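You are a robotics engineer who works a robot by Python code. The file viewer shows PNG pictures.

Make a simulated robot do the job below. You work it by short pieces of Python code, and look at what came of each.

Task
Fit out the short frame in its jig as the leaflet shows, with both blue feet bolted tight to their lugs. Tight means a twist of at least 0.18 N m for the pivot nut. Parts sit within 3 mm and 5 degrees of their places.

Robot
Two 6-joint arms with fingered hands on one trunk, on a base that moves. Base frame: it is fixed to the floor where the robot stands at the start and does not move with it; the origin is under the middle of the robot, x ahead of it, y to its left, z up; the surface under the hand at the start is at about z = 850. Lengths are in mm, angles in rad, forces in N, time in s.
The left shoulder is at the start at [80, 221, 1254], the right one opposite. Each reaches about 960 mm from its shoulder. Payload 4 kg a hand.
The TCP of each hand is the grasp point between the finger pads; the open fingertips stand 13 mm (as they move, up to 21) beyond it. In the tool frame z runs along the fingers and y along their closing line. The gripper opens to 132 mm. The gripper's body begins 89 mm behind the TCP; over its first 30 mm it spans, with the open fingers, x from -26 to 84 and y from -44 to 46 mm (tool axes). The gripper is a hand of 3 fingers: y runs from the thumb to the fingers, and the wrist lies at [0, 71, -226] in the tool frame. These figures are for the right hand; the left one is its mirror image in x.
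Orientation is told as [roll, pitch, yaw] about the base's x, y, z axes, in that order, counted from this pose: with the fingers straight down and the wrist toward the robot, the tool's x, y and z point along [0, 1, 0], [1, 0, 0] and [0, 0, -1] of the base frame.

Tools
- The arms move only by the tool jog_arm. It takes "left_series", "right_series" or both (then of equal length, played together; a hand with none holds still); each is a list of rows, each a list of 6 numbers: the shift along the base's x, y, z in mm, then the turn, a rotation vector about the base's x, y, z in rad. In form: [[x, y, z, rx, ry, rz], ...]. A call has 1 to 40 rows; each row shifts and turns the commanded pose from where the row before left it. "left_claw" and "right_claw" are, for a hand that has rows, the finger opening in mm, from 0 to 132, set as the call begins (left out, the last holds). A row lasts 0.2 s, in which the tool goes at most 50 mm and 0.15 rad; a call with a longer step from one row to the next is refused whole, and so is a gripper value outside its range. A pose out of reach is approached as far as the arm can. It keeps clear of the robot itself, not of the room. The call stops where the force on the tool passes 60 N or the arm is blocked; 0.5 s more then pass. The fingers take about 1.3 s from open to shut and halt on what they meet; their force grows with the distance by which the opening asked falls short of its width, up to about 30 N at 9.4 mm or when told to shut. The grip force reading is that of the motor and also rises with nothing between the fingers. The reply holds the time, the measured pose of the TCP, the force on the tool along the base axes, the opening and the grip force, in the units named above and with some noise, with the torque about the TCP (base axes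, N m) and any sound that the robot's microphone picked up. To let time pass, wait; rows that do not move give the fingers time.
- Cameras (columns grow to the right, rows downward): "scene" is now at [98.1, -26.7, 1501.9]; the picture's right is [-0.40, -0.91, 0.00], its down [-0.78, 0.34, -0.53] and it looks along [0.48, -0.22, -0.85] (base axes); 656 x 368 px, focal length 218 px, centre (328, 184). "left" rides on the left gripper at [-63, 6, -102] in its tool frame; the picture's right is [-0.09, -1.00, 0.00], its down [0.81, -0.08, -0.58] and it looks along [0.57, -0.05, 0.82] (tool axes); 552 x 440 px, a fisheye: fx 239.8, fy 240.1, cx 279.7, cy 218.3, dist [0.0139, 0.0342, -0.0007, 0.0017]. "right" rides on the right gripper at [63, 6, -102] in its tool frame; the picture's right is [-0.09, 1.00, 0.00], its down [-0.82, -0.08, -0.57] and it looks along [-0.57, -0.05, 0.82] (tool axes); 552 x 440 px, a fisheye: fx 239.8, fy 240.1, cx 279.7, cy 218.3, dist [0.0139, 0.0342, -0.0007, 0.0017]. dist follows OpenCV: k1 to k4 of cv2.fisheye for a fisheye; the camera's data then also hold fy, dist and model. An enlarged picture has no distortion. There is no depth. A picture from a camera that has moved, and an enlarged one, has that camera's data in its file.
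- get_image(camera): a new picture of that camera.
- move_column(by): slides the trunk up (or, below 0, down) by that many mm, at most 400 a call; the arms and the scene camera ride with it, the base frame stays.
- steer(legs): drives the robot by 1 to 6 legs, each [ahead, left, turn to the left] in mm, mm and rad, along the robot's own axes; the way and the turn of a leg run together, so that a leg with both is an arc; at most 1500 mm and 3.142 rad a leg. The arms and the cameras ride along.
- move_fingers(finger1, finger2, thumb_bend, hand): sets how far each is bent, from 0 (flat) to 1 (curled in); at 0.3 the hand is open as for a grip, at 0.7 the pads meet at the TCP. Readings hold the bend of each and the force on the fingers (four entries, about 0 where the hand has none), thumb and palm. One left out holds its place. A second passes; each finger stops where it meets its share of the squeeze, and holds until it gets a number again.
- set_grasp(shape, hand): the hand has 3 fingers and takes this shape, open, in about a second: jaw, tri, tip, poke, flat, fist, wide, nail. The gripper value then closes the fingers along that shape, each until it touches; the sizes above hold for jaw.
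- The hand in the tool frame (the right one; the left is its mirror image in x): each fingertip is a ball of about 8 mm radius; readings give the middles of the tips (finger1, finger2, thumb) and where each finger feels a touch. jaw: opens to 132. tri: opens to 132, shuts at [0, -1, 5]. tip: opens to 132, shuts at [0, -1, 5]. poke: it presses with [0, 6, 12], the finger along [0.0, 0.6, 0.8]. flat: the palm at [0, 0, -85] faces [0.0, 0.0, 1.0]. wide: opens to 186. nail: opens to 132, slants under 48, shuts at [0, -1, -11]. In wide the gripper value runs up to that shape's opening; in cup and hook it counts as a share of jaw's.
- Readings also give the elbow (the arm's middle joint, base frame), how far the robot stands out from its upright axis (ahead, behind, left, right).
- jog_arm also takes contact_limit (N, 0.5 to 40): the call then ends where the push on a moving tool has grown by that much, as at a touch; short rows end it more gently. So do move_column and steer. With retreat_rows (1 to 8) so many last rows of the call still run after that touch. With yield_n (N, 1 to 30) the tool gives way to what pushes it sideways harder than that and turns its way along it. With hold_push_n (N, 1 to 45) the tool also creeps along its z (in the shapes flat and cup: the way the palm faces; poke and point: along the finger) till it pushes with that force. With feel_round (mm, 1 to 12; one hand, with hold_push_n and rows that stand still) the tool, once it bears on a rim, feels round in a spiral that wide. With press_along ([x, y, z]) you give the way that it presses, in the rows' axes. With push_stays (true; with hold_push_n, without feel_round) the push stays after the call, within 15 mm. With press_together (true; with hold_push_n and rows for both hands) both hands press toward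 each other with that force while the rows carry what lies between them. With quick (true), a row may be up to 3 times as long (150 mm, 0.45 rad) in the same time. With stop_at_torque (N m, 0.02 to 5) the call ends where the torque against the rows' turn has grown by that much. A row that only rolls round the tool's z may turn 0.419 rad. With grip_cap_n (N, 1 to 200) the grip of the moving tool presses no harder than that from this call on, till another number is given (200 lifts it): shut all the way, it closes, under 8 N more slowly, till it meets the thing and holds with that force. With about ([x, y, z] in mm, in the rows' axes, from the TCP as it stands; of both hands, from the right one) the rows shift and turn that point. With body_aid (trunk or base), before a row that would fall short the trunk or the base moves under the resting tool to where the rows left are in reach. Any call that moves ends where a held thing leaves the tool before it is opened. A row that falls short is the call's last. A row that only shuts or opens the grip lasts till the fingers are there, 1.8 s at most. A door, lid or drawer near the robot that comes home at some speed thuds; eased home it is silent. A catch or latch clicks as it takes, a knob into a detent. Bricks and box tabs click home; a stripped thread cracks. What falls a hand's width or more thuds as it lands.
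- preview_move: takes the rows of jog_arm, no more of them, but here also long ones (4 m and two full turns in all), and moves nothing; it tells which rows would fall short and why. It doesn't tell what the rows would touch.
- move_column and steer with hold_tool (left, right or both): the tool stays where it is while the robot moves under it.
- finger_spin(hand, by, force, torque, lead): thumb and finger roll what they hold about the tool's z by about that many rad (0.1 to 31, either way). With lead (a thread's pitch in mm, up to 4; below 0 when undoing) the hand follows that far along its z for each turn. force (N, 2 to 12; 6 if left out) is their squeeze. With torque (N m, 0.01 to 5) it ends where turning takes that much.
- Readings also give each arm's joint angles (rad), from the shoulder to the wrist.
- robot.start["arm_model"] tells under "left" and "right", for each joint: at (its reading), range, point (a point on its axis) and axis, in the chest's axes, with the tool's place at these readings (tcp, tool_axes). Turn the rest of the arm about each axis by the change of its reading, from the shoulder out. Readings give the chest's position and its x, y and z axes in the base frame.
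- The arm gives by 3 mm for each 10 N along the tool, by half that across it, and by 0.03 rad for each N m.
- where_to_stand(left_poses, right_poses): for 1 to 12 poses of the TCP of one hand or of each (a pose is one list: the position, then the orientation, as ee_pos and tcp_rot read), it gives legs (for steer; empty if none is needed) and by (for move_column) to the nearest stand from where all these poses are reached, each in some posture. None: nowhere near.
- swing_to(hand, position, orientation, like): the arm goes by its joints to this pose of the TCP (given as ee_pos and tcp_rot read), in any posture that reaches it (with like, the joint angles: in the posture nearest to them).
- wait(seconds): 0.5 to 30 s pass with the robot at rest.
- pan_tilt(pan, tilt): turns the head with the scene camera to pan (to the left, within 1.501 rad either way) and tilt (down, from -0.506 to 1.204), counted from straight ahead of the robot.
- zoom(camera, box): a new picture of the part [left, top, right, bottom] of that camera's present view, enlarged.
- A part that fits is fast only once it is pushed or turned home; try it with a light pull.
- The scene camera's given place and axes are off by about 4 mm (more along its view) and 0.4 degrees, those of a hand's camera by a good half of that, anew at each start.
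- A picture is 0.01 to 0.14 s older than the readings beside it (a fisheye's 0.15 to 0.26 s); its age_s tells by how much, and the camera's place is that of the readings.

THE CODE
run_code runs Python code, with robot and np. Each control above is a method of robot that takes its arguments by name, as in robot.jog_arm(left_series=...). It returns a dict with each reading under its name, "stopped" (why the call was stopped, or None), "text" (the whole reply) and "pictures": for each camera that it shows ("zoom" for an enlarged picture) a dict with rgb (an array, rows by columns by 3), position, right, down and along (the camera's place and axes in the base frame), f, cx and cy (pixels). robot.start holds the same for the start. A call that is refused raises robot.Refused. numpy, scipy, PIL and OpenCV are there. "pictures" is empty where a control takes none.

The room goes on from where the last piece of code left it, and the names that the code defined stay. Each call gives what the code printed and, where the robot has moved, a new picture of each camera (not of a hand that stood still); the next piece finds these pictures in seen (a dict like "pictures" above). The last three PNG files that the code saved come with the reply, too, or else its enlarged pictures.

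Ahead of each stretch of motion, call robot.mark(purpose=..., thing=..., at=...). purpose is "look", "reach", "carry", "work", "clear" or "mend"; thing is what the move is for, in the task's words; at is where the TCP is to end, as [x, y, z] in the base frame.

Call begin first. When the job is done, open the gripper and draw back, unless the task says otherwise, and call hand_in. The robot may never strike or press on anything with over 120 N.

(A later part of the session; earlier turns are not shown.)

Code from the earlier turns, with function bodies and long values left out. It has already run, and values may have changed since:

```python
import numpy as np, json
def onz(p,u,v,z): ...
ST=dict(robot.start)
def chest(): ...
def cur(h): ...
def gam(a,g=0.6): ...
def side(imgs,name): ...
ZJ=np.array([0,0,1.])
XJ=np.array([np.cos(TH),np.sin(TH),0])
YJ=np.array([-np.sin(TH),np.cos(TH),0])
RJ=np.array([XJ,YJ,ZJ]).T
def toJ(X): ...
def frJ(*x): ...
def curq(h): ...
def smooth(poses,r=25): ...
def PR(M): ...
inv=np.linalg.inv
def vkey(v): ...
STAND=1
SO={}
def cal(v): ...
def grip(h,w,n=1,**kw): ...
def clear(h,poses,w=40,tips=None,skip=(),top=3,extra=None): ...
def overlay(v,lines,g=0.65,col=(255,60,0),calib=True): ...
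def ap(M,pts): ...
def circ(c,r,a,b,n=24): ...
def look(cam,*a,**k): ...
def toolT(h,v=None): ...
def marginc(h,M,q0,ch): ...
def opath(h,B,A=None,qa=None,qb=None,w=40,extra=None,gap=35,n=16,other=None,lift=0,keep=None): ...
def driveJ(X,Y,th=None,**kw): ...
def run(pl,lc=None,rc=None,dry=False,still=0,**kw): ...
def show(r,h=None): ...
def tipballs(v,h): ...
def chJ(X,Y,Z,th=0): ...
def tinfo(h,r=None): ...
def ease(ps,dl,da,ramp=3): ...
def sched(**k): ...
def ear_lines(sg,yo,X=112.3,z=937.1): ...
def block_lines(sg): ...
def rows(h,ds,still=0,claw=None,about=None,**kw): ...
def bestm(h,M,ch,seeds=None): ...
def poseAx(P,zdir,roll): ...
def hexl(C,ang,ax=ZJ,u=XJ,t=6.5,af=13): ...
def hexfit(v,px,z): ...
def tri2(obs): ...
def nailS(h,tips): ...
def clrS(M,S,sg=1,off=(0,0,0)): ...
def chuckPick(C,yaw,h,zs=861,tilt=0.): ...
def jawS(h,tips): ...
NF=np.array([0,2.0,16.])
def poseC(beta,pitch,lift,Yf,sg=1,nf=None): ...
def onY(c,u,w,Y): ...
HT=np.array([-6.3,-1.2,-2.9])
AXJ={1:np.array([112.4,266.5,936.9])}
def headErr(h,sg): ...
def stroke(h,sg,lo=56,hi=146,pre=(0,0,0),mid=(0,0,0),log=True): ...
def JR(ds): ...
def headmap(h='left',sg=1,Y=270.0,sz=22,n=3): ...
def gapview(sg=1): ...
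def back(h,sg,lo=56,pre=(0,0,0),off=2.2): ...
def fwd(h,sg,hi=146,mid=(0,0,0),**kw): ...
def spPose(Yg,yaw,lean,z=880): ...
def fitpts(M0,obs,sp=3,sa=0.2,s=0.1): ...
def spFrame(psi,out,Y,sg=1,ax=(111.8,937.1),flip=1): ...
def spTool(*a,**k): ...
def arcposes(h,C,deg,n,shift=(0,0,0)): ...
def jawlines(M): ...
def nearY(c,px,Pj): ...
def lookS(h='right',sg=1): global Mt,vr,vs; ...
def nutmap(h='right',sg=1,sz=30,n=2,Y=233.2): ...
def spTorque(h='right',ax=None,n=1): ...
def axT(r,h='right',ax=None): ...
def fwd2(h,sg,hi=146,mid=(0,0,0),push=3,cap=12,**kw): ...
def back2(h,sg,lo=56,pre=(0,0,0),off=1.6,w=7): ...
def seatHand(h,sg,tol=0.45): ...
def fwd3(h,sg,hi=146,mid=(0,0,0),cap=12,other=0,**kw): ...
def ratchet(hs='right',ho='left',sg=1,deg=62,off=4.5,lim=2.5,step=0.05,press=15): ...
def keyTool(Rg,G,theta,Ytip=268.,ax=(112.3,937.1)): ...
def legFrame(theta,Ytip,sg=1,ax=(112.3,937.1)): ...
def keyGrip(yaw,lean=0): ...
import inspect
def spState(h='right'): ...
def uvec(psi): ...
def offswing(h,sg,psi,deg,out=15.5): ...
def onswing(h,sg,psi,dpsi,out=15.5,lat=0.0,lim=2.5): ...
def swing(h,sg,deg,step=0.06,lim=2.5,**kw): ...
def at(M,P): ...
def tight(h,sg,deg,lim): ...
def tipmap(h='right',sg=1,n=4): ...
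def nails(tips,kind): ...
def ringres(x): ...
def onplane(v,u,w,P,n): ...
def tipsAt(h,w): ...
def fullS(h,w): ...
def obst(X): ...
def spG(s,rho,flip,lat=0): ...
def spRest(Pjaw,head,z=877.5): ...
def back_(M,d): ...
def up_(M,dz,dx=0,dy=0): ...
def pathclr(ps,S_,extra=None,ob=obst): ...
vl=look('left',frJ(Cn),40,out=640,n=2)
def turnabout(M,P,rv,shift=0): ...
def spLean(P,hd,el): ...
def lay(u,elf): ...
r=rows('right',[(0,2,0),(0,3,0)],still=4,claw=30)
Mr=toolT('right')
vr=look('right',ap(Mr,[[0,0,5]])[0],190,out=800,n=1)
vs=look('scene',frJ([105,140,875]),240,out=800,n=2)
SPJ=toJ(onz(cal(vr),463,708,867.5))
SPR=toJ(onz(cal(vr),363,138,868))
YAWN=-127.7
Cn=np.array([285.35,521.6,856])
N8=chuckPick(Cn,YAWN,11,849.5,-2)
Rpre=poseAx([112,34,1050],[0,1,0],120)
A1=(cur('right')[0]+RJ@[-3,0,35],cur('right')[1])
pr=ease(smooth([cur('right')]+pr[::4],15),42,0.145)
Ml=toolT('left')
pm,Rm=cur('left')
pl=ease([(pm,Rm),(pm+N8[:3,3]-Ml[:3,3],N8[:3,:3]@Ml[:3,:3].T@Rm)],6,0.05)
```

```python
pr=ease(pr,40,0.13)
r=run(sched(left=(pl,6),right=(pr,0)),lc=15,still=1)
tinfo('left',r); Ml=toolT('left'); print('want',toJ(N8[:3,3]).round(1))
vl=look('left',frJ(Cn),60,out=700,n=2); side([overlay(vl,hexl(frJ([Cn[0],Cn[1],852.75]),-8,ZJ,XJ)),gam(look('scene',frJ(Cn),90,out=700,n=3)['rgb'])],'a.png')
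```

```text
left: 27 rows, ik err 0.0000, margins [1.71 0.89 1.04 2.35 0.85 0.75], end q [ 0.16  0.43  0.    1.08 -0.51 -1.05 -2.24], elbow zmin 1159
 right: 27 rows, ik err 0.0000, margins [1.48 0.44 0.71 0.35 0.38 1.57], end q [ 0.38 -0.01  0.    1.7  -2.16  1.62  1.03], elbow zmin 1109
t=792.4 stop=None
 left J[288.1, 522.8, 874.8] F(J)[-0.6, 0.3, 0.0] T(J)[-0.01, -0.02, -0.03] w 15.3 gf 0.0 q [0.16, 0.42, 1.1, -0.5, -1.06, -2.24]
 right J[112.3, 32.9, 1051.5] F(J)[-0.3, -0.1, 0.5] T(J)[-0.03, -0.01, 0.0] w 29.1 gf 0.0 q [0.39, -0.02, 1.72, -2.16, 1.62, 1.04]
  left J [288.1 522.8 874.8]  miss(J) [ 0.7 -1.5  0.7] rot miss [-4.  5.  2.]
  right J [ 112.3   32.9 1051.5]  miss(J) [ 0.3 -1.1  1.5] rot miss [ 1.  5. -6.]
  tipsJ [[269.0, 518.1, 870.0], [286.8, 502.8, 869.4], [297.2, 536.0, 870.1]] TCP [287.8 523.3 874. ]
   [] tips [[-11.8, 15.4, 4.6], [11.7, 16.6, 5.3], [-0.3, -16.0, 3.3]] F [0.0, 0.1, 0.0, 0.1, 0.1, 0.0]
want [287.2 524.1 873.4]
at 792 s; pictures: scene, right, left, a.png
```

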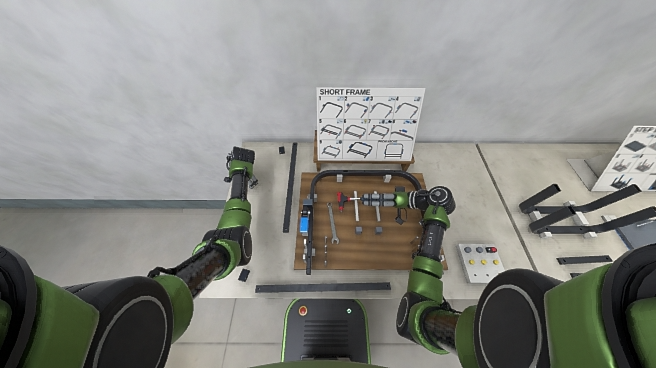

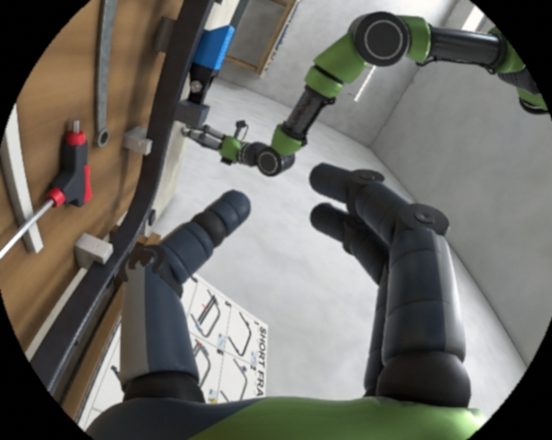

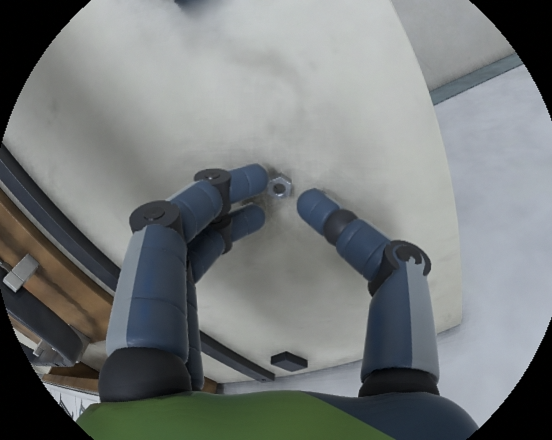

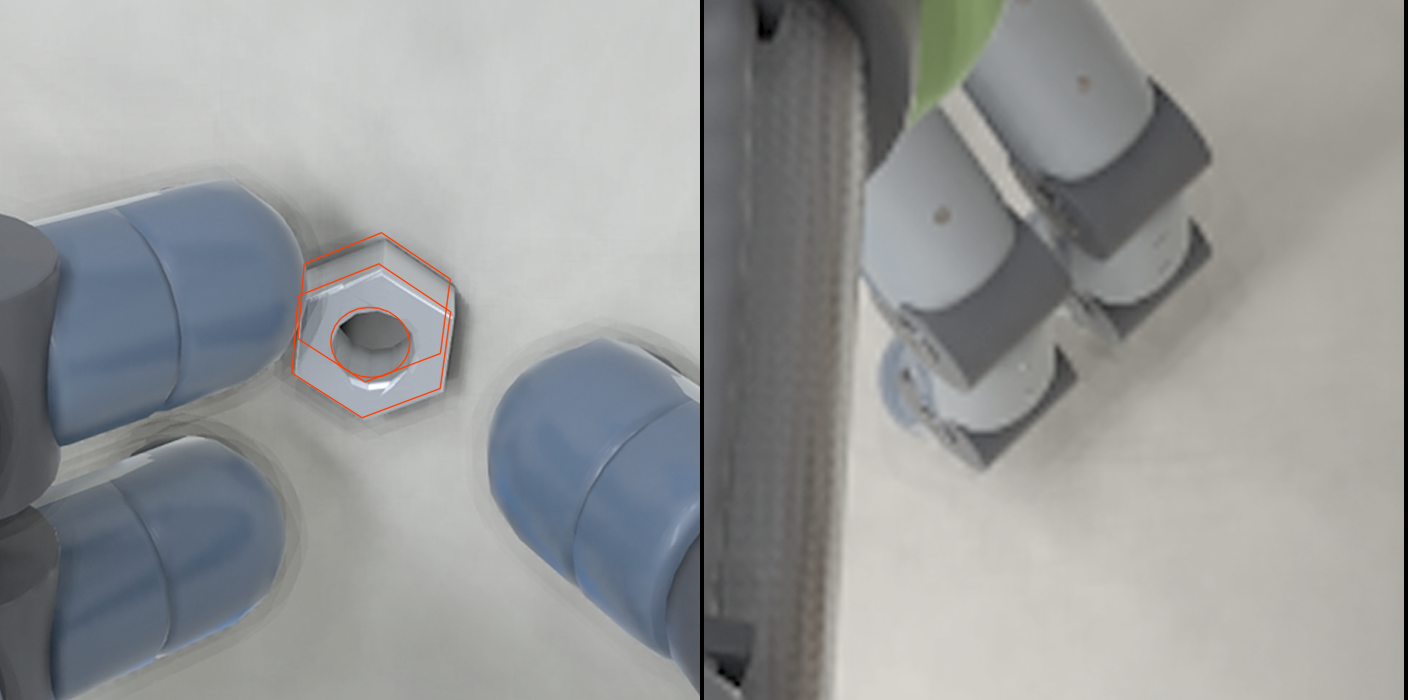

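```python
Cn,an3=hexfit(vl,[(381,271),(452,317),(441,392),(364,422),(294,377),(302,301)],856)
N2=chuckPick(Cn,YAWN,5,849.5,-2); d=toJ(N2[:3,3])-toJ(Ml[:3,3]); print(d)
r=rows('left',[tuple(d/2)]*2+[(0,0,-1.2)]*5,contact_limit=3.5); tinfo('left',r)
Ml=toolT('left'); vl=look('left',frJ(Cn),50,out=700,n=2); print('nut in tool',ap(inv(Ml),[frJ(Cn)]).round(2))
side([overlay(vl,hexl(frJ([Cn[0],Cn[1],852.75]),an3,ZJ,XJ))],'a.png')
```

```text
centre [285.84 521.5  856.  ] r [7.32 7.45 7.35 7.47 7.47 7.39] flat normal -8.2
[-0.06  0.7  -6.64]
t=794.5 stop=stopped in row 7 (left hand): the force on the tool changed by as much as was asked; the commanded pose now lies on the row's line, as far along as the tool got
 left J[286.4, 524.1, 865.0] F(J)[-0.7, -0.9, 0.9] T(J)[-0.0, 0.02, -0.02] w 15.2 gf 0.2 q [0.16, 0.43, 1.07, -0.51, -1.04, -2.22]
  >> stopped in row 7 (left hand): the force on the tool changed by as much as was asked; the commanded pose now lies on the row's line, as far along as the tool got
  tipsJ [[267.2, 518.3, 861.0], [285.1, 503.1, 860.4], [295.4, 536.3, 861.2]] TCP [286.  523.5 865.1]
   ['left_touch: [-, -, [0.3, -17.8, 15.4]]'] tips [[-11.8, 15.4, 4.6], [11.7, 16.6, 5.3], [-0.3, -16.0, 3.3]] F [0.0, 0.0, 0.1, 0.1, 1.3, 0.0]
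nut in tool [[1.07 1.37 9.13]]
at 794 s; pictures: scene, left, a.png
```

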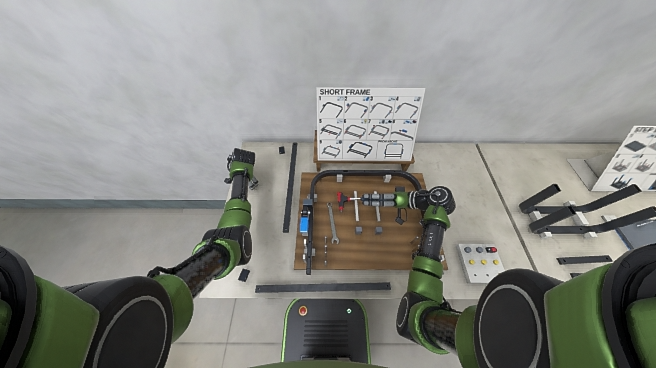

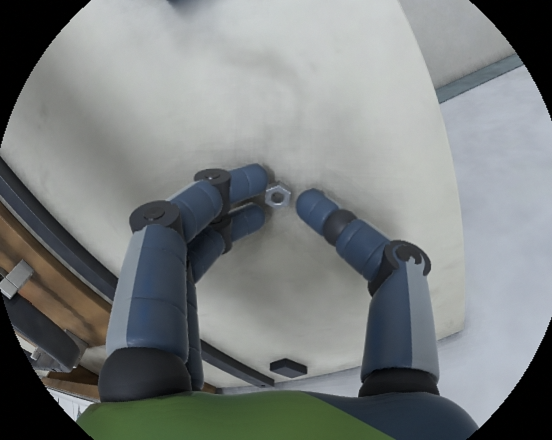

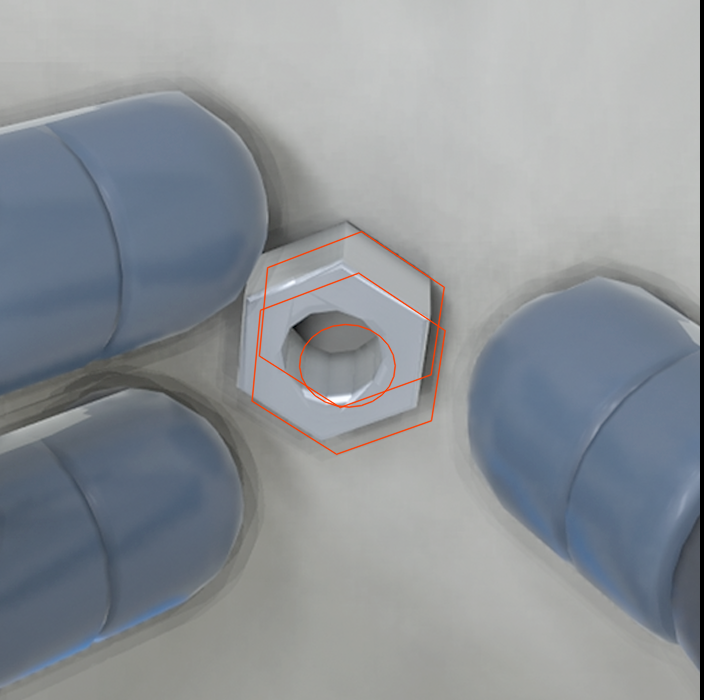

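```python
r=grip('left',0,n=1,grip_cap_n=6); r=rows('left',[(0,0,0)]*2); tinfo('left',r)
ff=np.array(r['left_finger forces'])
if ff[4]>1.5:
    robot.mark(purpose='carry',thing='second nut, to the right bolt',at=frJ([110,-222,940]).round().tolist())
    r=rows('left',[(0,0,4),(0,0,8),(0,0,10)],still=2); tinfo('left',r)
Ml=toolT('left'); vl=look('left',ap(Ml,[[0,2,12]])[0],40,out=700,n=2)
side([overlay(vl,hexl(ap(Ml,[NF-[0,0,3.25]])[0],0,-Ml[:3,2],Ml[:3,1]))],'a.png')
```

```text
t=795.7 stop=None
 left J[287.3, 522.4, 866.6] F(J)[-0.1, -0.6, 4.3] T(J)[0.01, -0.01, 0.01] w 0.0 gf 5.0 q [0.16, 0.43, 1.07, -0.51, -1.04, -2.22]
  tips [[-11.0, 6.5, 5.1], [13.1, 6.0, 5.7], [0.3, -6.7, 2.7]] forces [2.5, 2.1, 0.0, 0.0, 4.1, 0.0]
t=796.3 stop=None
 left J[286.8, 523.0, 865.9] F(J)[-0.6, 0.7, 4.7] T(J)[0.01, -0.01, -0.02] w 0.0 gf 6.2 q [0.16, 0.43, 1.07, -0.51, -1.04, -2.22]
  tipsJ [[273.8, 524.7, 861.2], [293.2, 510.4, 860.6], [288.5, 526.8, 864.0]] TCP [286.6 523.3 866.1]
   ['left_touch: [[-6.8, 3.9, 11.9], [7.2, 4.2, 11.0], [-0.1, -2.9, 9.7]]'] tips [[-11.0, 6.5, 5.1], [13.1, 6.0, 5.7], [-0.7, -4.0, 2.0]] F [2.9, 2.7, 0.0, 0.1, 7.0, 0.1]
t=797.5 stop=None
 left J[286.2, 523.3, 887.3] F(J)[-0.0, -0.5, -0.5] T(J)[-0.02, 0.01, -0.02] w 0.0 gf 6.1 q [0.16, 0.42, 1.15, -0.49, -1.1, -2.26]
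  tipsJ [[272.4, 525.5, 882.6], [292.6, 511.3, 882.4], [288.8, 526.4, 883.9]] TCP [286.3 523.3 887.1]
   ['left_touch: [[-6.5, 3.1, 8.9], [6.9, 1.7, 9.6], -]'] tips [[-12.4, 6.5, 4.7], [12.3, 5.5, 4.9], [0.1, -4.1, 3.0]] F [1.7, 1.6, 0.0, 0.0, 0.1, 0.0]
at 797 s; pictures: scene, left, a.png
```

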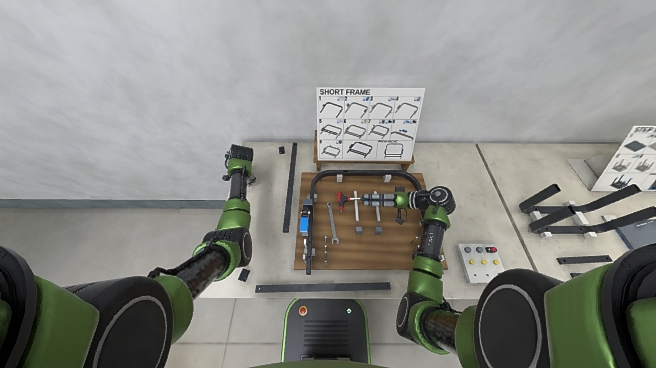

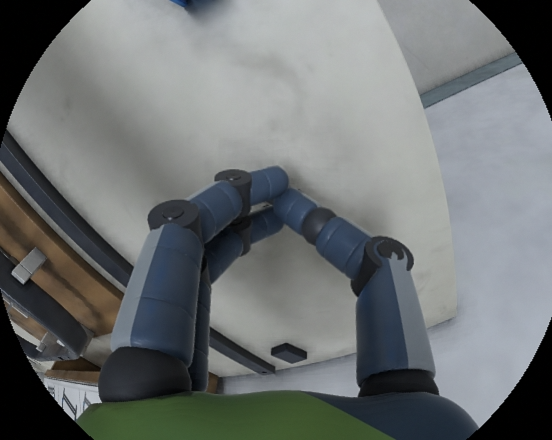

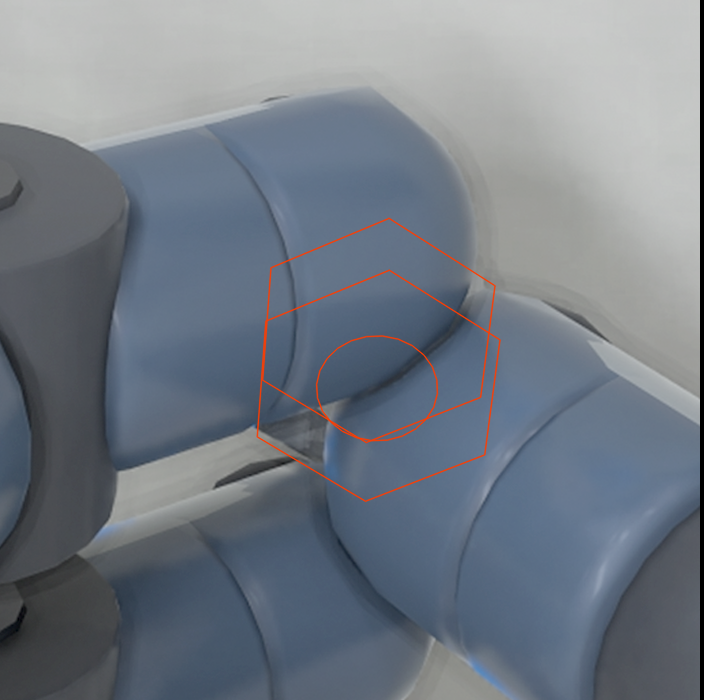

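```python
Lpre=up_(poseC(58,0,4,232,-1),100,0,344+46); print(toJ(Lpre[:3,3]))
pl=opath('left',PR(Lpre),qb=np.array([-0.1,0.1,0,1.5,0.87,-1.7,-1.26]),w=4,gap=45,lift=25); pl=ease(pl,38,0.12); clear('left',pl[2:],w=4)
r=run({'left':pl},still=2); tinfo('left',r)
Ml=toolT('left'); vr=look('right',ap(Ml,[NF])[0],44,out=700,n=3); vs=look('scene',ap(Ml,[NF])[0],44,out=700,n=6)
hx=hexl(ap(Ml,[NF-[0,0,3.25]])[0],0,Ml[:3,2],Ml[:3,1]); side([overlay(vr,hx),overlay(vs,hx)],'a.png')
```

```text
[ 111.83  174.1  1036.35]
 clear left [('table', (34.3, 0, 28)), ('blockL', (43.7, 14, 38)), ('footL', (45.6, 17, 39))]
 left: 19 rows, ik err 0.0009, margins [1.71 0.6  0.99 1.95 0.   0.75], end q [ 0.01  0.14  0.    1.52  0.91 -2.01 -1.08], elbow zmin 1119
t=801.9 stop=None
 left J[111.7, 174.1, 1036.2] F(J)[-0.2, -0.2, -0.1] T(J)[-0.0, 0.01, -0.01] w 0.0 gf 6.1 q [0.0, 0.13, 1.52, 0.91, -2.01, -1.08]
  left J [ 111.7  174.1 1036.2]  miss(J) [-0.1  0.  -0.2] rot miss [ 2. -0. -6.]
  tipsJ [[104.8, 168.5, 1047.5], [125.2, 168.3, 1033.5], [109.9, 171.0, 1032.0]] TCP [ 112.1  173.7 1035.7]
   ['left_touch: [[-7.2, 2.8, 9.2], [6.7, 1.9, 9.3], -]'] tips [[-12.4, 6.5, 4.7], [12.3, 5.5, 4.9], [0.1, -4.1, 3.0]] F [1.7, 1.7, 0.0, 0.0, 0.0, 0.0]
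at 802 s; pictures: scene, left, a.png
```

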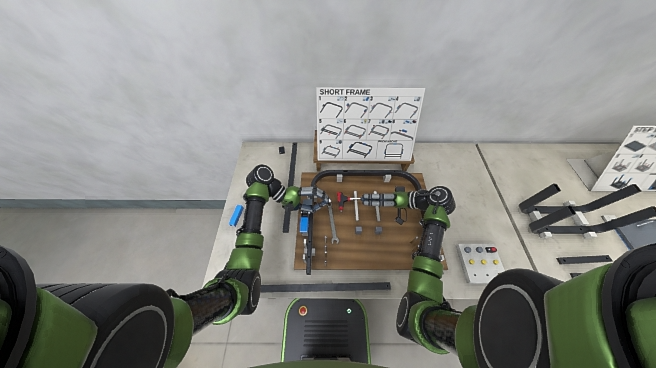

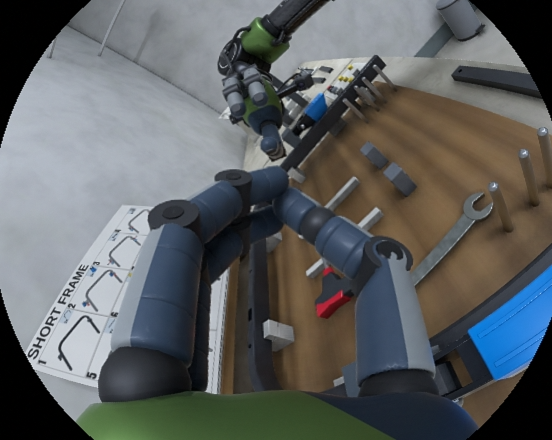

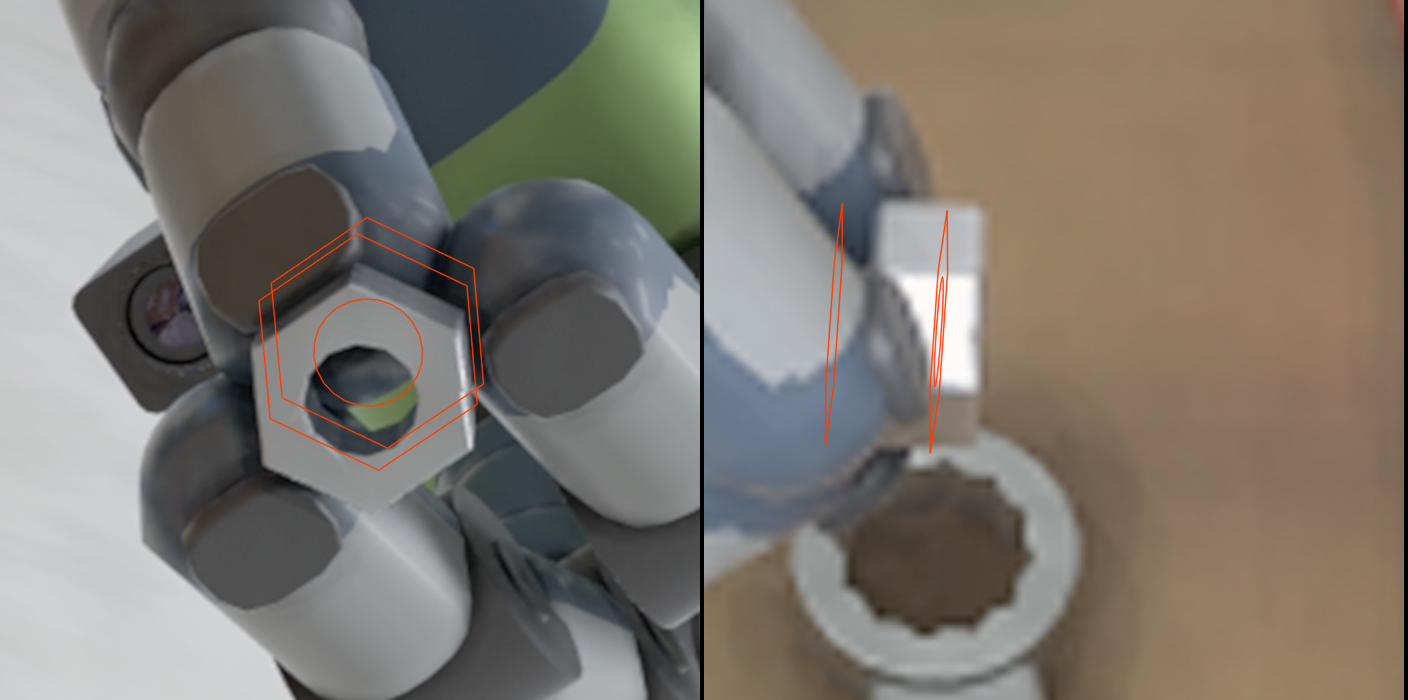

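```python
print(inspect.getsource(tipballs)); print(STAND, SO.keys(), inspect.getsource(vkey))
px=[(352,280),(462,330),(473,450),(372,513),(263,465),(252,347)]
Pn,e=tri2([(cal(vr),tuple(np.mean(px,0))),(cal(vs),(277,324))]); print(toJ(Pn).round(2),e,'in tool',ap(inv(Ml),[Pn]).round(2))
cs=[onY(cal(vr),u,w,toJ(Pn)[1]) for u,w in px]; print(np.round([c-toJ(Pn) for c in cs],2), np.round([np.linalg.norm(c-toJ(Pn)) for c in cs],2))
def balls(v,h,M):
    o=np.array(cal(v)['position']); L=[]
    for tp in ap(M,np.array(ST[h+'_fingertips'])):
        d=tp-o; d/=np.linalg.norm(d); a=np.cross(d,ZJ); a/=np.linalg.norm(a); L.append(circ(tp,8,a,np.cross(d,a)))
    return L
vr2=look('right',ap(Ml,[NF])[0],60,out=700,n=2); vs2=look('scene',ap(Ml,[[0,2,5]])[0],60,out=700,n=5)
side([overlay(vr2,balls(vr2,'left',Ml)),overlay(vs2,balls(vs2,'left',Ml))],'a.png')
```

```text
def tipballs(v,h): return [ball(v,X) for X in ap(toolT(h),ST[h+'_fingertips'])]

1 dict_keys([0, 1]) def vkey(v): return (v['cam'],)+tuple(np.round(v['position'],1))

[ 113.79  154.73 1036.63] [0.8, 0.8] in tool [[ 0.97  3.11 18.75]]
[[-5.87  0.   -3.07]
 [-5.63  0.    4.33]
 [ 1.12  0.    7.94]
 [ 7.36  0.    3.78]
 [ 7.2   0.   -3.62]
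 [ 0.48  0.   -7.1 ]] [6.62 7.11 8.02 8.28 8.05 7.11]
at 802 s; pictures: a.png
```

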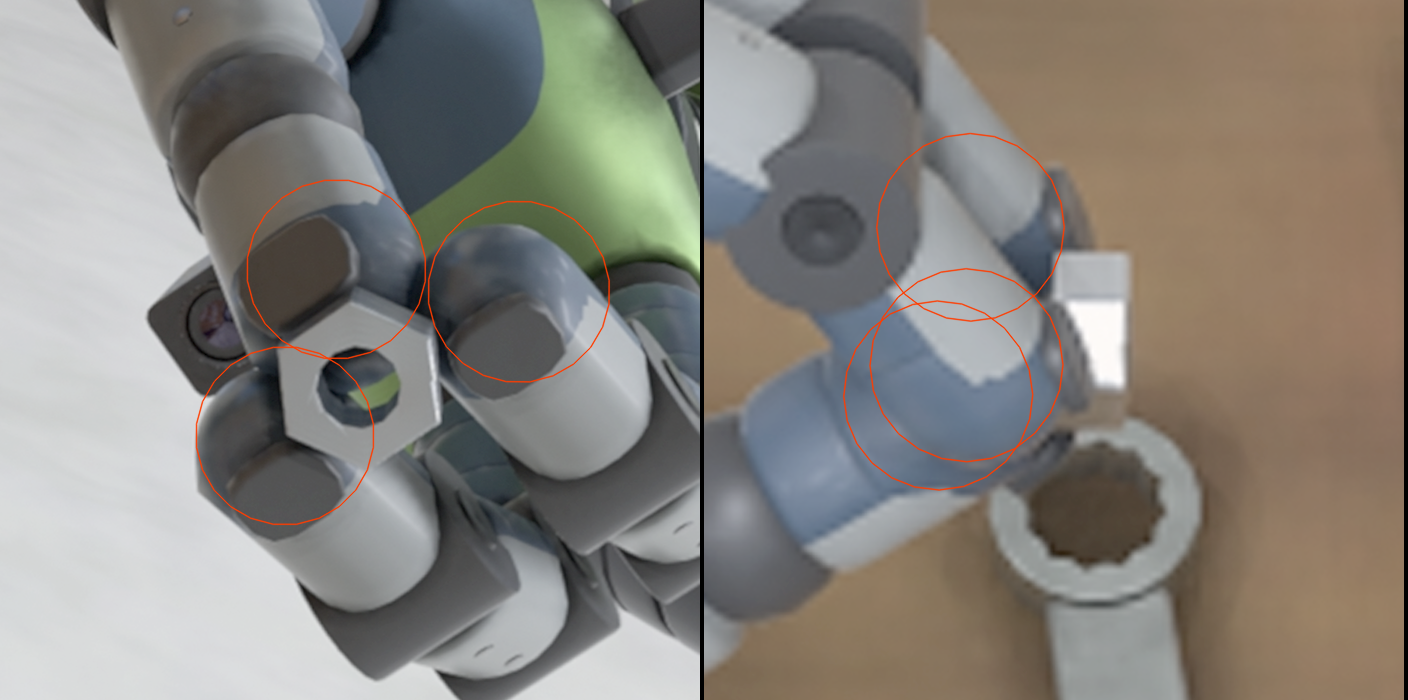

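```python
NFL=np.array([0.3,2.8,18.0]); print(SO)
ref_s=look('scene',frJ([100,0,900]),700,out=1400,n=4)
for h in('left','right'):
    clear(h,[(cur(h)[0]+RJ@[0,-y,0],cur(h)[1]) for y in np.linspace(0,344,20)],w=30)
r=driveJ(-352,-172)
r=robot.set_grasp(shape='nail',hand='right'); show(r)
```

```text
{0: array([0.45, 0.27, 0.  ]), 1: array([0., 0., 0.])}
 clear left [('footL', (39.3, 0, 38)), ('earL', (42.1, 0, 38)), ('lugL', (46.3, 0, 39))]
 clear right [('blockR', (41.6, 13, 38)), ('footR', (51.0, 10, 49)), ('earR', (52.0, 14, 38))]
t=804.7 stop=None
 left J[111.9, -170.3, 1035.1] F(J)[0.0, 0.4, -0.3] T(J)[-0.01, 0.02, 0.02] w 0.0 gf 6.6 q [0.0, 0.13, 1.52, 0.91, -2.01, -1.08]
 right J[110.6, -310.1, 1050.6] F(J)[-0.2, 0.9, -0.4] T(J)[-0.0, 0.01, 0.01] w 29.1 gf 0.1 q [0.39, -0.02, 1.71, -2.16, 1.62, 1.04]
chest J [-352.8 -173.1 1483.9]
t=805.6 stop=None
 left J[110.8, -168.3, 1036.1] F(J)[0.2, -0.7, -0.1] T(J)[0.0, -0.01, -0.02] w 0.0 gf 5.8 q [0.0, 0.13, 1.52, 0.91, -2.01, -1.08]
 right J[109.7, -308.5, 1050.7] F(J)[-0.5, 1.3, 0.7] T(J)[0.03, 0.02, 0.01] w 132.2 gf 0.1 q [0.39, -0.02, 1.71, -2.16, 1.62, 1.04]
at 806 s; pictures: scene, right, left, 2863_zoom.png, 2864_zoom.png, 2865_zoom.png
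```

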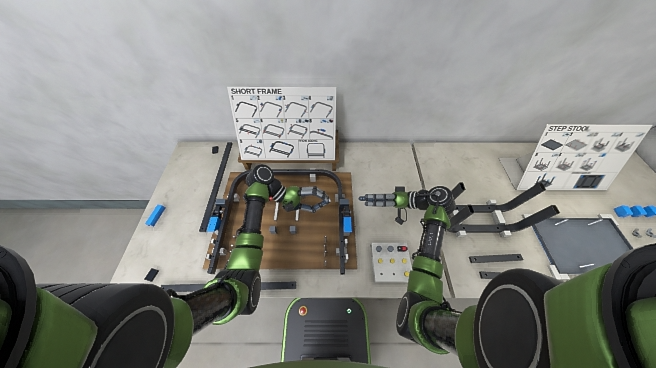

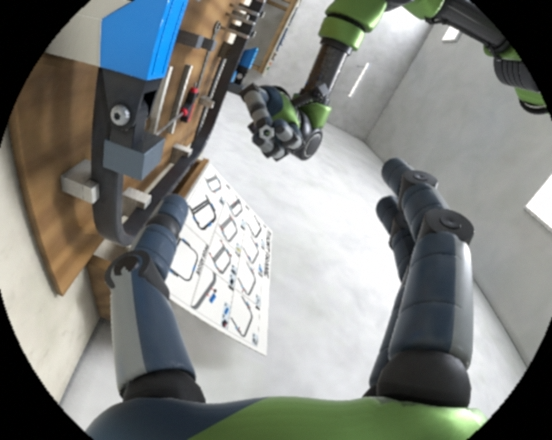

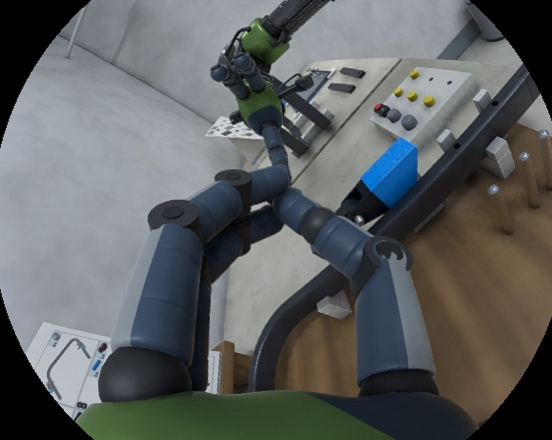

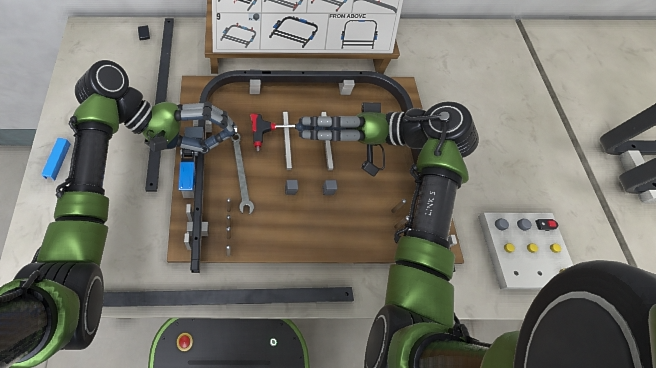

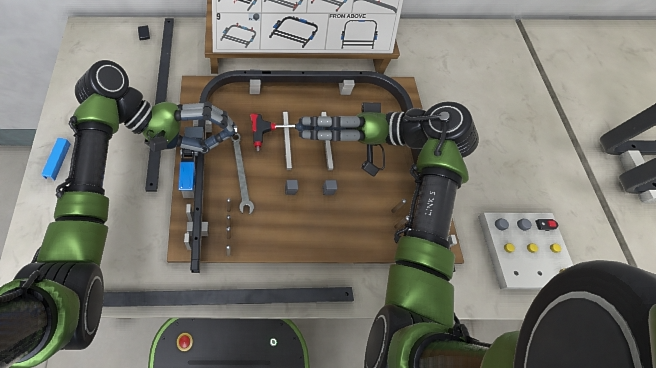

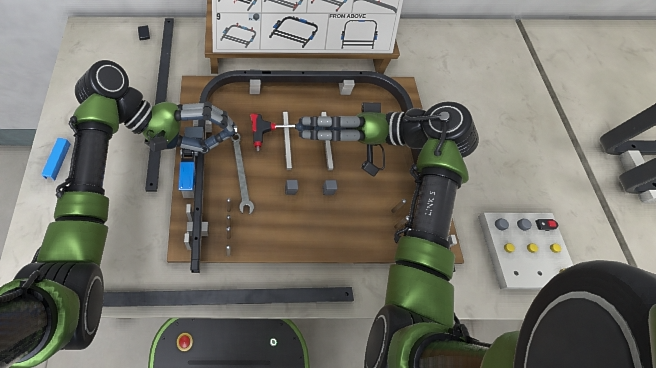

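```python
r=robot.wait(seconds=0.5); show(r)
STAND=2; SO[2]=np.zeros(3)
vs=look('scene',frJ([120,-248,940]),80,out=900,n=8); vr=look('right',frJ([118,-262,940]),70,out=900,n=3)
L=ear_lines(-1,265.3)+block_lines(-1)+[circ(frJ([112.3,-232.5,937.1]),3,XJ,ZJ),circ(frJ([112.3,-265.5,937.1]),7,XJ,ZJ)]
side([overlay(vs,L,0.55),overlay(vr,L,0.5)],'a.png')
vh=look('scene',frJ([-25,-200,922]),130,out=700,n=4); vl=look('left',frJ([112,-235,938]),60,out=700,n=3)
side([overlay(vh,[circ(frJ([x,-230.6,922]),3.15,XJ,YJ) for x in(0,-55)]+[circ(frJ([x,-170,929]),3,XJ,YJ) for x in(16,-17,-39,-72)],0.5),overlay(vl,L,0.5)],'b.png')
```

```text
t=806.1 stop=None
 left J[110.8, -168.4, 1036.1] F(J)[-0.2, 0.5, -0.6] T(J)[0.03, 0.0, 0.0] w 0.0 gf 5.8 q [0.0, 0.13, 1.52, 0.91, -2.01, -1.08]
 right J[109.7, -308.6, 1050.7] F(J)[0.2, -0.1, -0.4] T(J)[0.0, 0.0, 0.0] w 131.6 gf 0.1 q [0.39, -0.02, 1.71, -2.16, 1.62, 1.04]
at 806 s; pictures: scene, a.png, b.png
```

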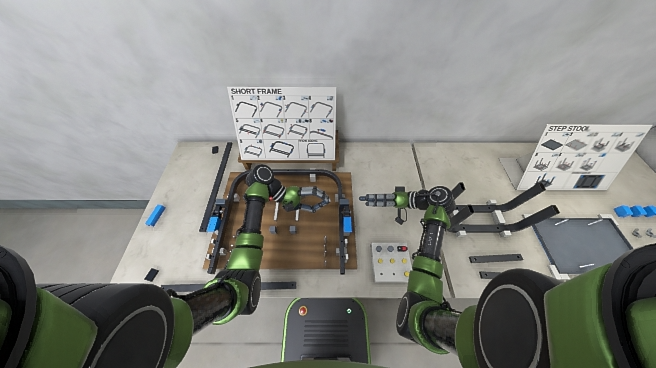

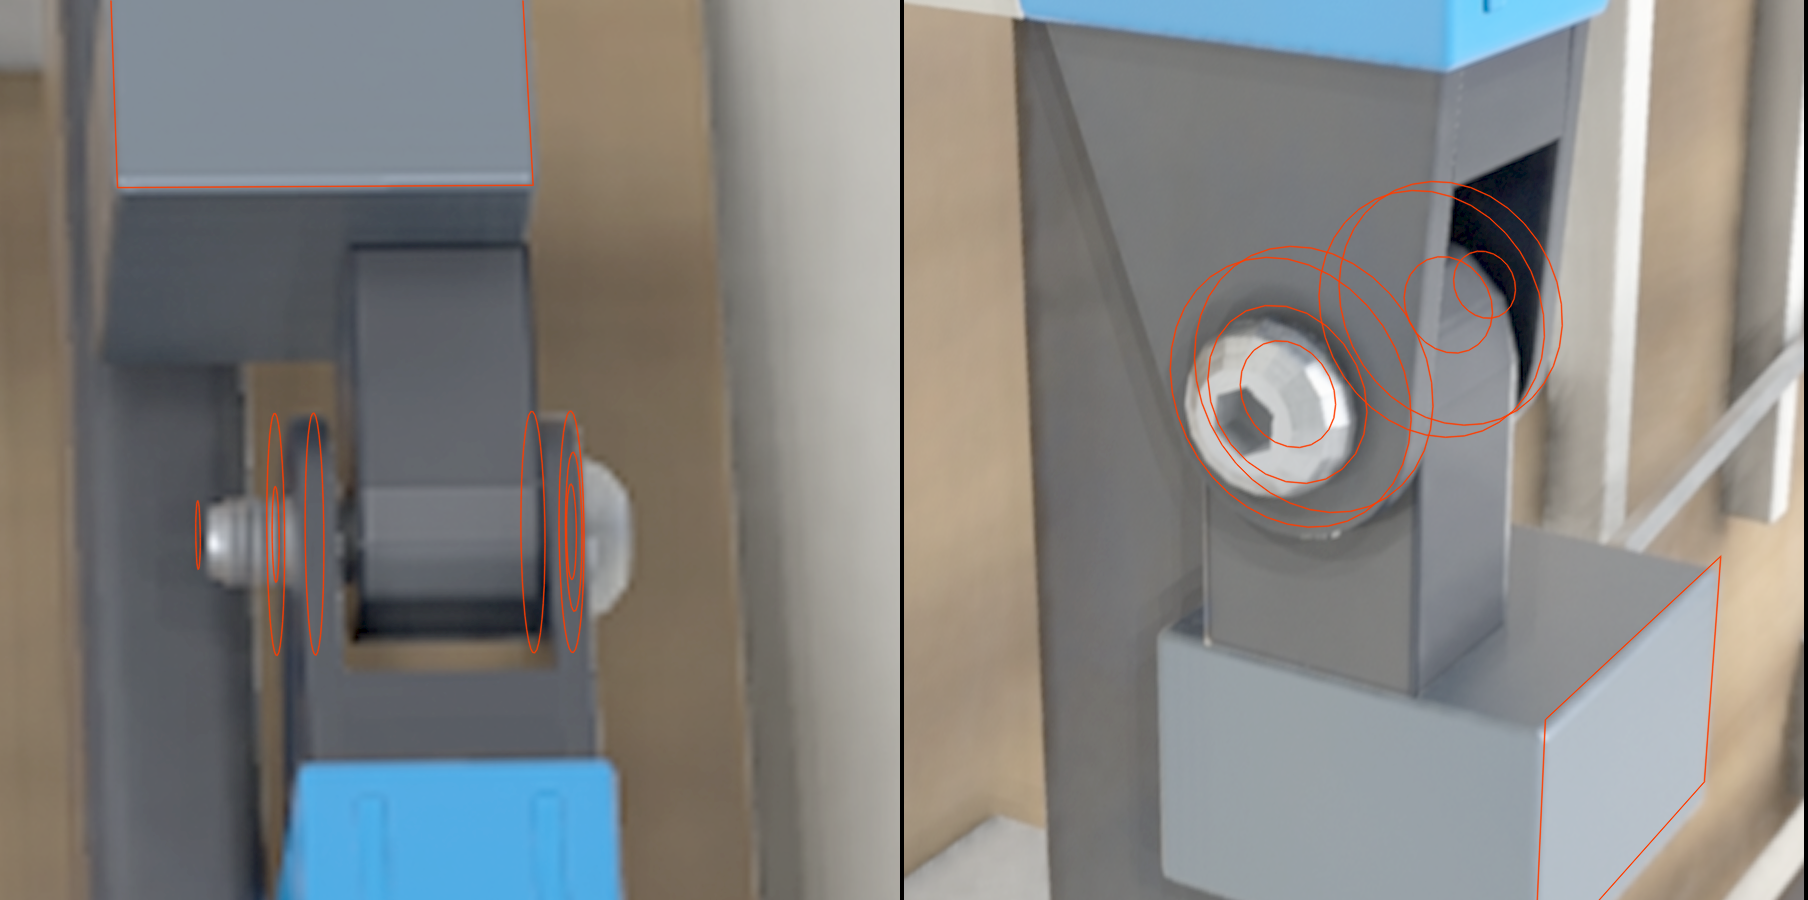

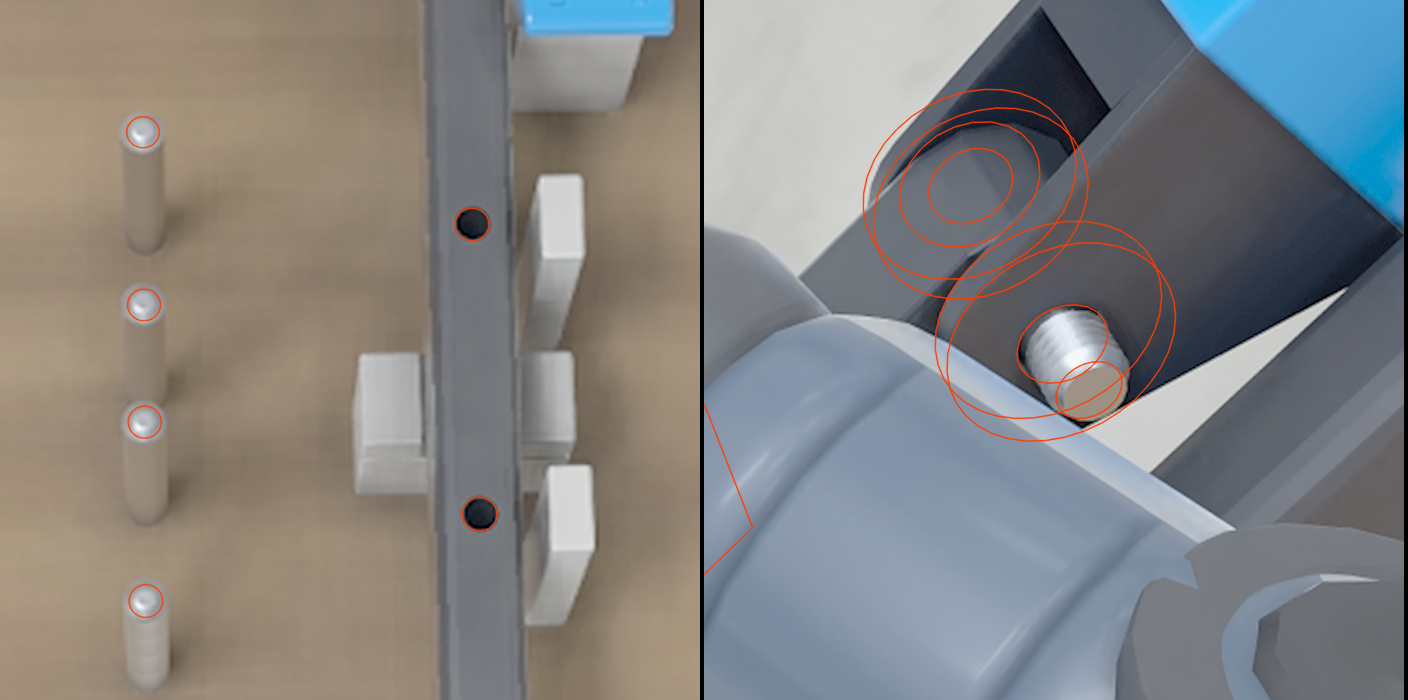

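```python
AXJ[-1]=np.array([112.1,-267.4,936.9]); NAX=frJ([112.0,-236,936.9])
def outerPose(roll,sg,off=0):
    M=poseAx([0,0,0],[0,-sg,0],roll); M[:3,3]=frJ(AXJ[sg]+[0,sg*off,0])-M[:3,:3]@(HT*[sg,1,1]); return M
Lp=poseC(58,0,4,221,-1,NFL); Rp=outerPose(146,-1,8)
SLj=np.vstack([jawS('left',ST['left_fingertips'])])
for Yf in(221,233.3,236,240): print(Yf,clrS(poseC(58,0,4,Yf,-1,NFL),SLj,-1))
tpN=np.array([[12,12,-11],[-12,12,-11],[0,-12,-11.]]); 
for rl in(146,100,56): print(rl,clrS(outerPose(rl,-1),nailS('right',tpN),-1),marginc('right',outerPose(rl,-1),curq('right'),chest()))
def relposes(h,Ms):
    Mc=toolT(h); pm,Rm=cur(h); return [(pm,Rm)]+[(pm+M[:3,3]-Mc[:3,3],M[:3,:3]@Mc[:3,:3].T@Rm) for M in Ms]
pl=ease(smooth(relposes('left',[up_(Lp,22,0,18),Lp]),25),22,0.1); pr=ease(smooth(relposes('right',[up_(Rp,15,0,-28),Rp]),25),22,0.1)
clear('left',pl,w=4); clear('right',pr[4:],w=12)
robot.mark(purpose='carry',thing='second nut onto the right bolt; right hand to its head',at=poseC(58,0,4,233.3,-1,NFL)[:3,3].round().tolist())
r=run(sched(left=(pl,1),right=(pr,2)),rc=9,still=2,grip_cap_n=6); tinfo('left',r); tinfo('right',r)
Ml=toolT('left'); print('nut front',toJ(ap(Ml,[NFL])[0]).round(2),'head err',headErr('right',-1).round(1))
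vs=look('scene',frJ([112,-250,937]),84,out=1100,n=8); side([gam(vs['rgb'],0.55)[250:850]],'a.png')
```

```text
221 (array([21.6 , 10.68, 11.59]), np.float64(896.7323773364847))
233.3 (array([12.71,  4.  ,  3.  ]), np.float64(896.7323773364847))
236 (array([10.01,  2.53,  1.66]), np.float64(896.7323773364847))
240 (array([ 6.01,  0.19, -0.22]), np.float64(896.7323773364847))
146 (array([ 0.2 ,  6.26, -0.12]), np.float64(871.0907209685635)) (0.43, [0.28, -0.03, 0.0, 1.33, -1.87, 1.17, 0.33])
100 (array([ 0.2 ,  6.27, -0.08]), np.float64(890.5099822566476)) (0.49, [0.24, 0.08, 0.0, 1.29, -2.26, 1.52, 1.13])
56 (array([ 0.93,  6.2 , -0.12]), np.float64(889.1331031989894)) (0.1, [0.22, 0.25, 0.0, 1.02, -2.35, 1.91, 1.65])
 clear left [('tubeR', (9.1, 8, 28)), ('caps', (10.2, 8, 43)), ('blockR', (11.2, 8, 14))]
 clear right [('earR', (-8.0, 5, 0)), ('lugR', (-1.1, 5, 28)), ('footR', (1.3, 5, 1))]
 left: 11 rows, ik err 0.0044, margins [1.8  0.6  1.06 1.96 0.   1.71], end q [-0.07  0.2   0.    1.14  0.86 -1.74 -1.29], elbow zmin 1120
 right: 11 rows, ik err 0.0000, margins [1.49 0.42 0.86 0.7  0.4  1.96], end q [ 0.3  -0.03  0.    1.33 -1.87  1.19  0.32], elbow zmin 1110
t=810.9 stop=None
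 left J[111.2, -203.1, 935.6] F(J)[-0.4, -0.6, -0.5] T(J)[-0.04, 0.0, 0.01] w 0.0 gf 5.7 q [-0.08, 0.19, 1.16, 0.86, -1.74, -1.28]
 right J[114.1, -274.1, 943.0] F(J)[-0.3, 0.5, -0.2] T(J)[-0.01, -0.01, -0.03] w 9.3 gf 0.0 q [0.31, -0.03, 1.34, -1.87, 1.21, 0.33]
  left J [ 111.2 -203.1  935.6]  miss(J) [-0.1 -0.5 -0.6] rot miss [2. 0. 1.]
  right J [ 114.1 -274.1  943. ]  miss(J) [-0.2 -1.9  0.1] rot miss [1. 4. 5.]
  tipsJ [[104.0, -208.0, 947.3], [124.4, -208.1, 933.3], [109.0, -205.6, 931.8]] TCP [ 111.2 -202.9  935.5]
   ['left_touch: [[-6.8, 2.6, 8.5], [7.0, 1.8, 9.0], -]'] tips [[-12.4, 6.5, 4.7], [12.3, 5.5, 4.9], [0.1, -4.1, 3.0]] F [1.6, 1.7, 0.1, 0.0, 0.0, 0.0]
  tipsJ [[97.4, -285.3, 940.3], [110.4, -284.6, 959.4], [125.8, -285.5, 935.2]] TCP [ 114.6 -274.   942.6]
   [] tips [[11.6, 12.9, -11.3], [-11.5, 12.9, -10.6], [-0.2, -13.4, -11.6]] F [0.0, 0.0, 0.0, 0.1, 0.1, 0.0]
nut front [ 112.31 -221.02  936.59] head err [0.1 9.5 0.2]
at 811 s; pictures: scene, right, left, a.png
```

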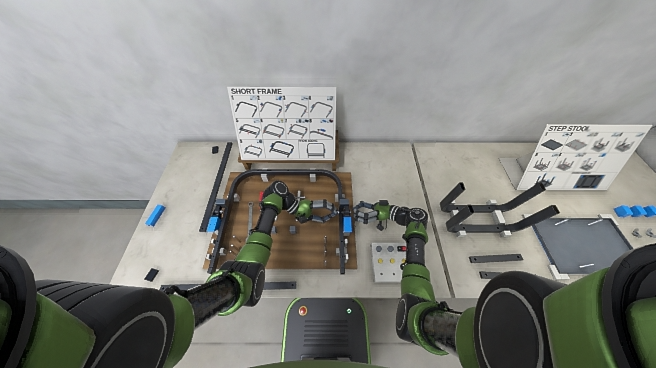

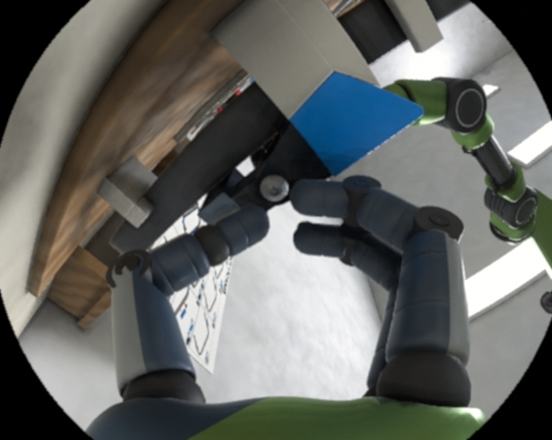

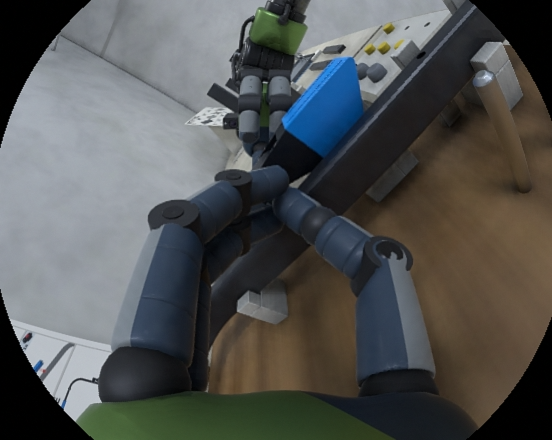

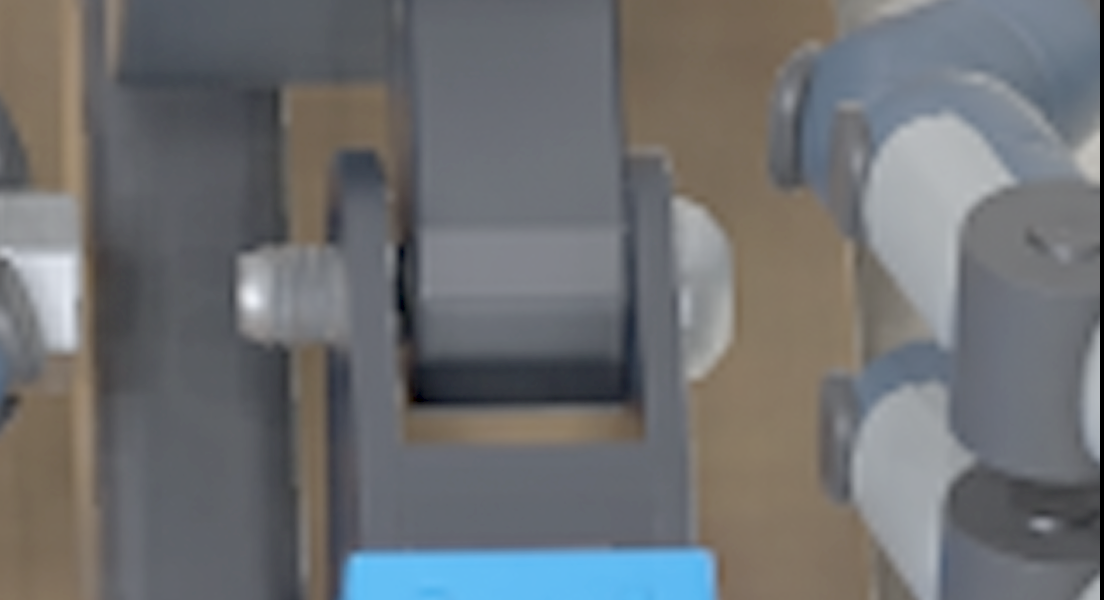

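```python
print('tip (left cam)',onY(cal(vl),389,395,-233.3).round(2))
cs_=cal(vs); print('tip (scene, z=936.8)',toJ(onz(cs_,238,296+250,936.8)).round(2),'nut (scene)',toJ(onz(cs_,80,292.5+250,936.6)).round(2),'head',toJ(onz(cs_,685,288+250,936.8)).round(2))
Pt,e=tri2([(cal(vl),(389,395)),(cs_,(238,546))]); print(toJ(Pt).round(2),e)
v4=look('left',frJ([112,-236,937]),44,out=700,n=3); hx=hexl(ap(Ml,[NFL-[0,0,3.25]])[0],0,Ml[:3,2],Ml[:3,1])
side([overlay(v4,hx+ear_lines(-1,266.1),0.45),headmap('right',-1,Y=-270.4*-1)],'a.png')
```

```text
tip (left cam) [ 112.68 -233.3   935.69]
tip (scene, z=936.8) [ 111.76 -233.19  936.8 ] nut (scene) [ 112.26 -221.33  936.6 ] head [ 112.08 -266.96  936.8 ]
[ 112.51 -233.3   935.59] [0.19, 0.19]
at 811 s; pictures: a.png
```

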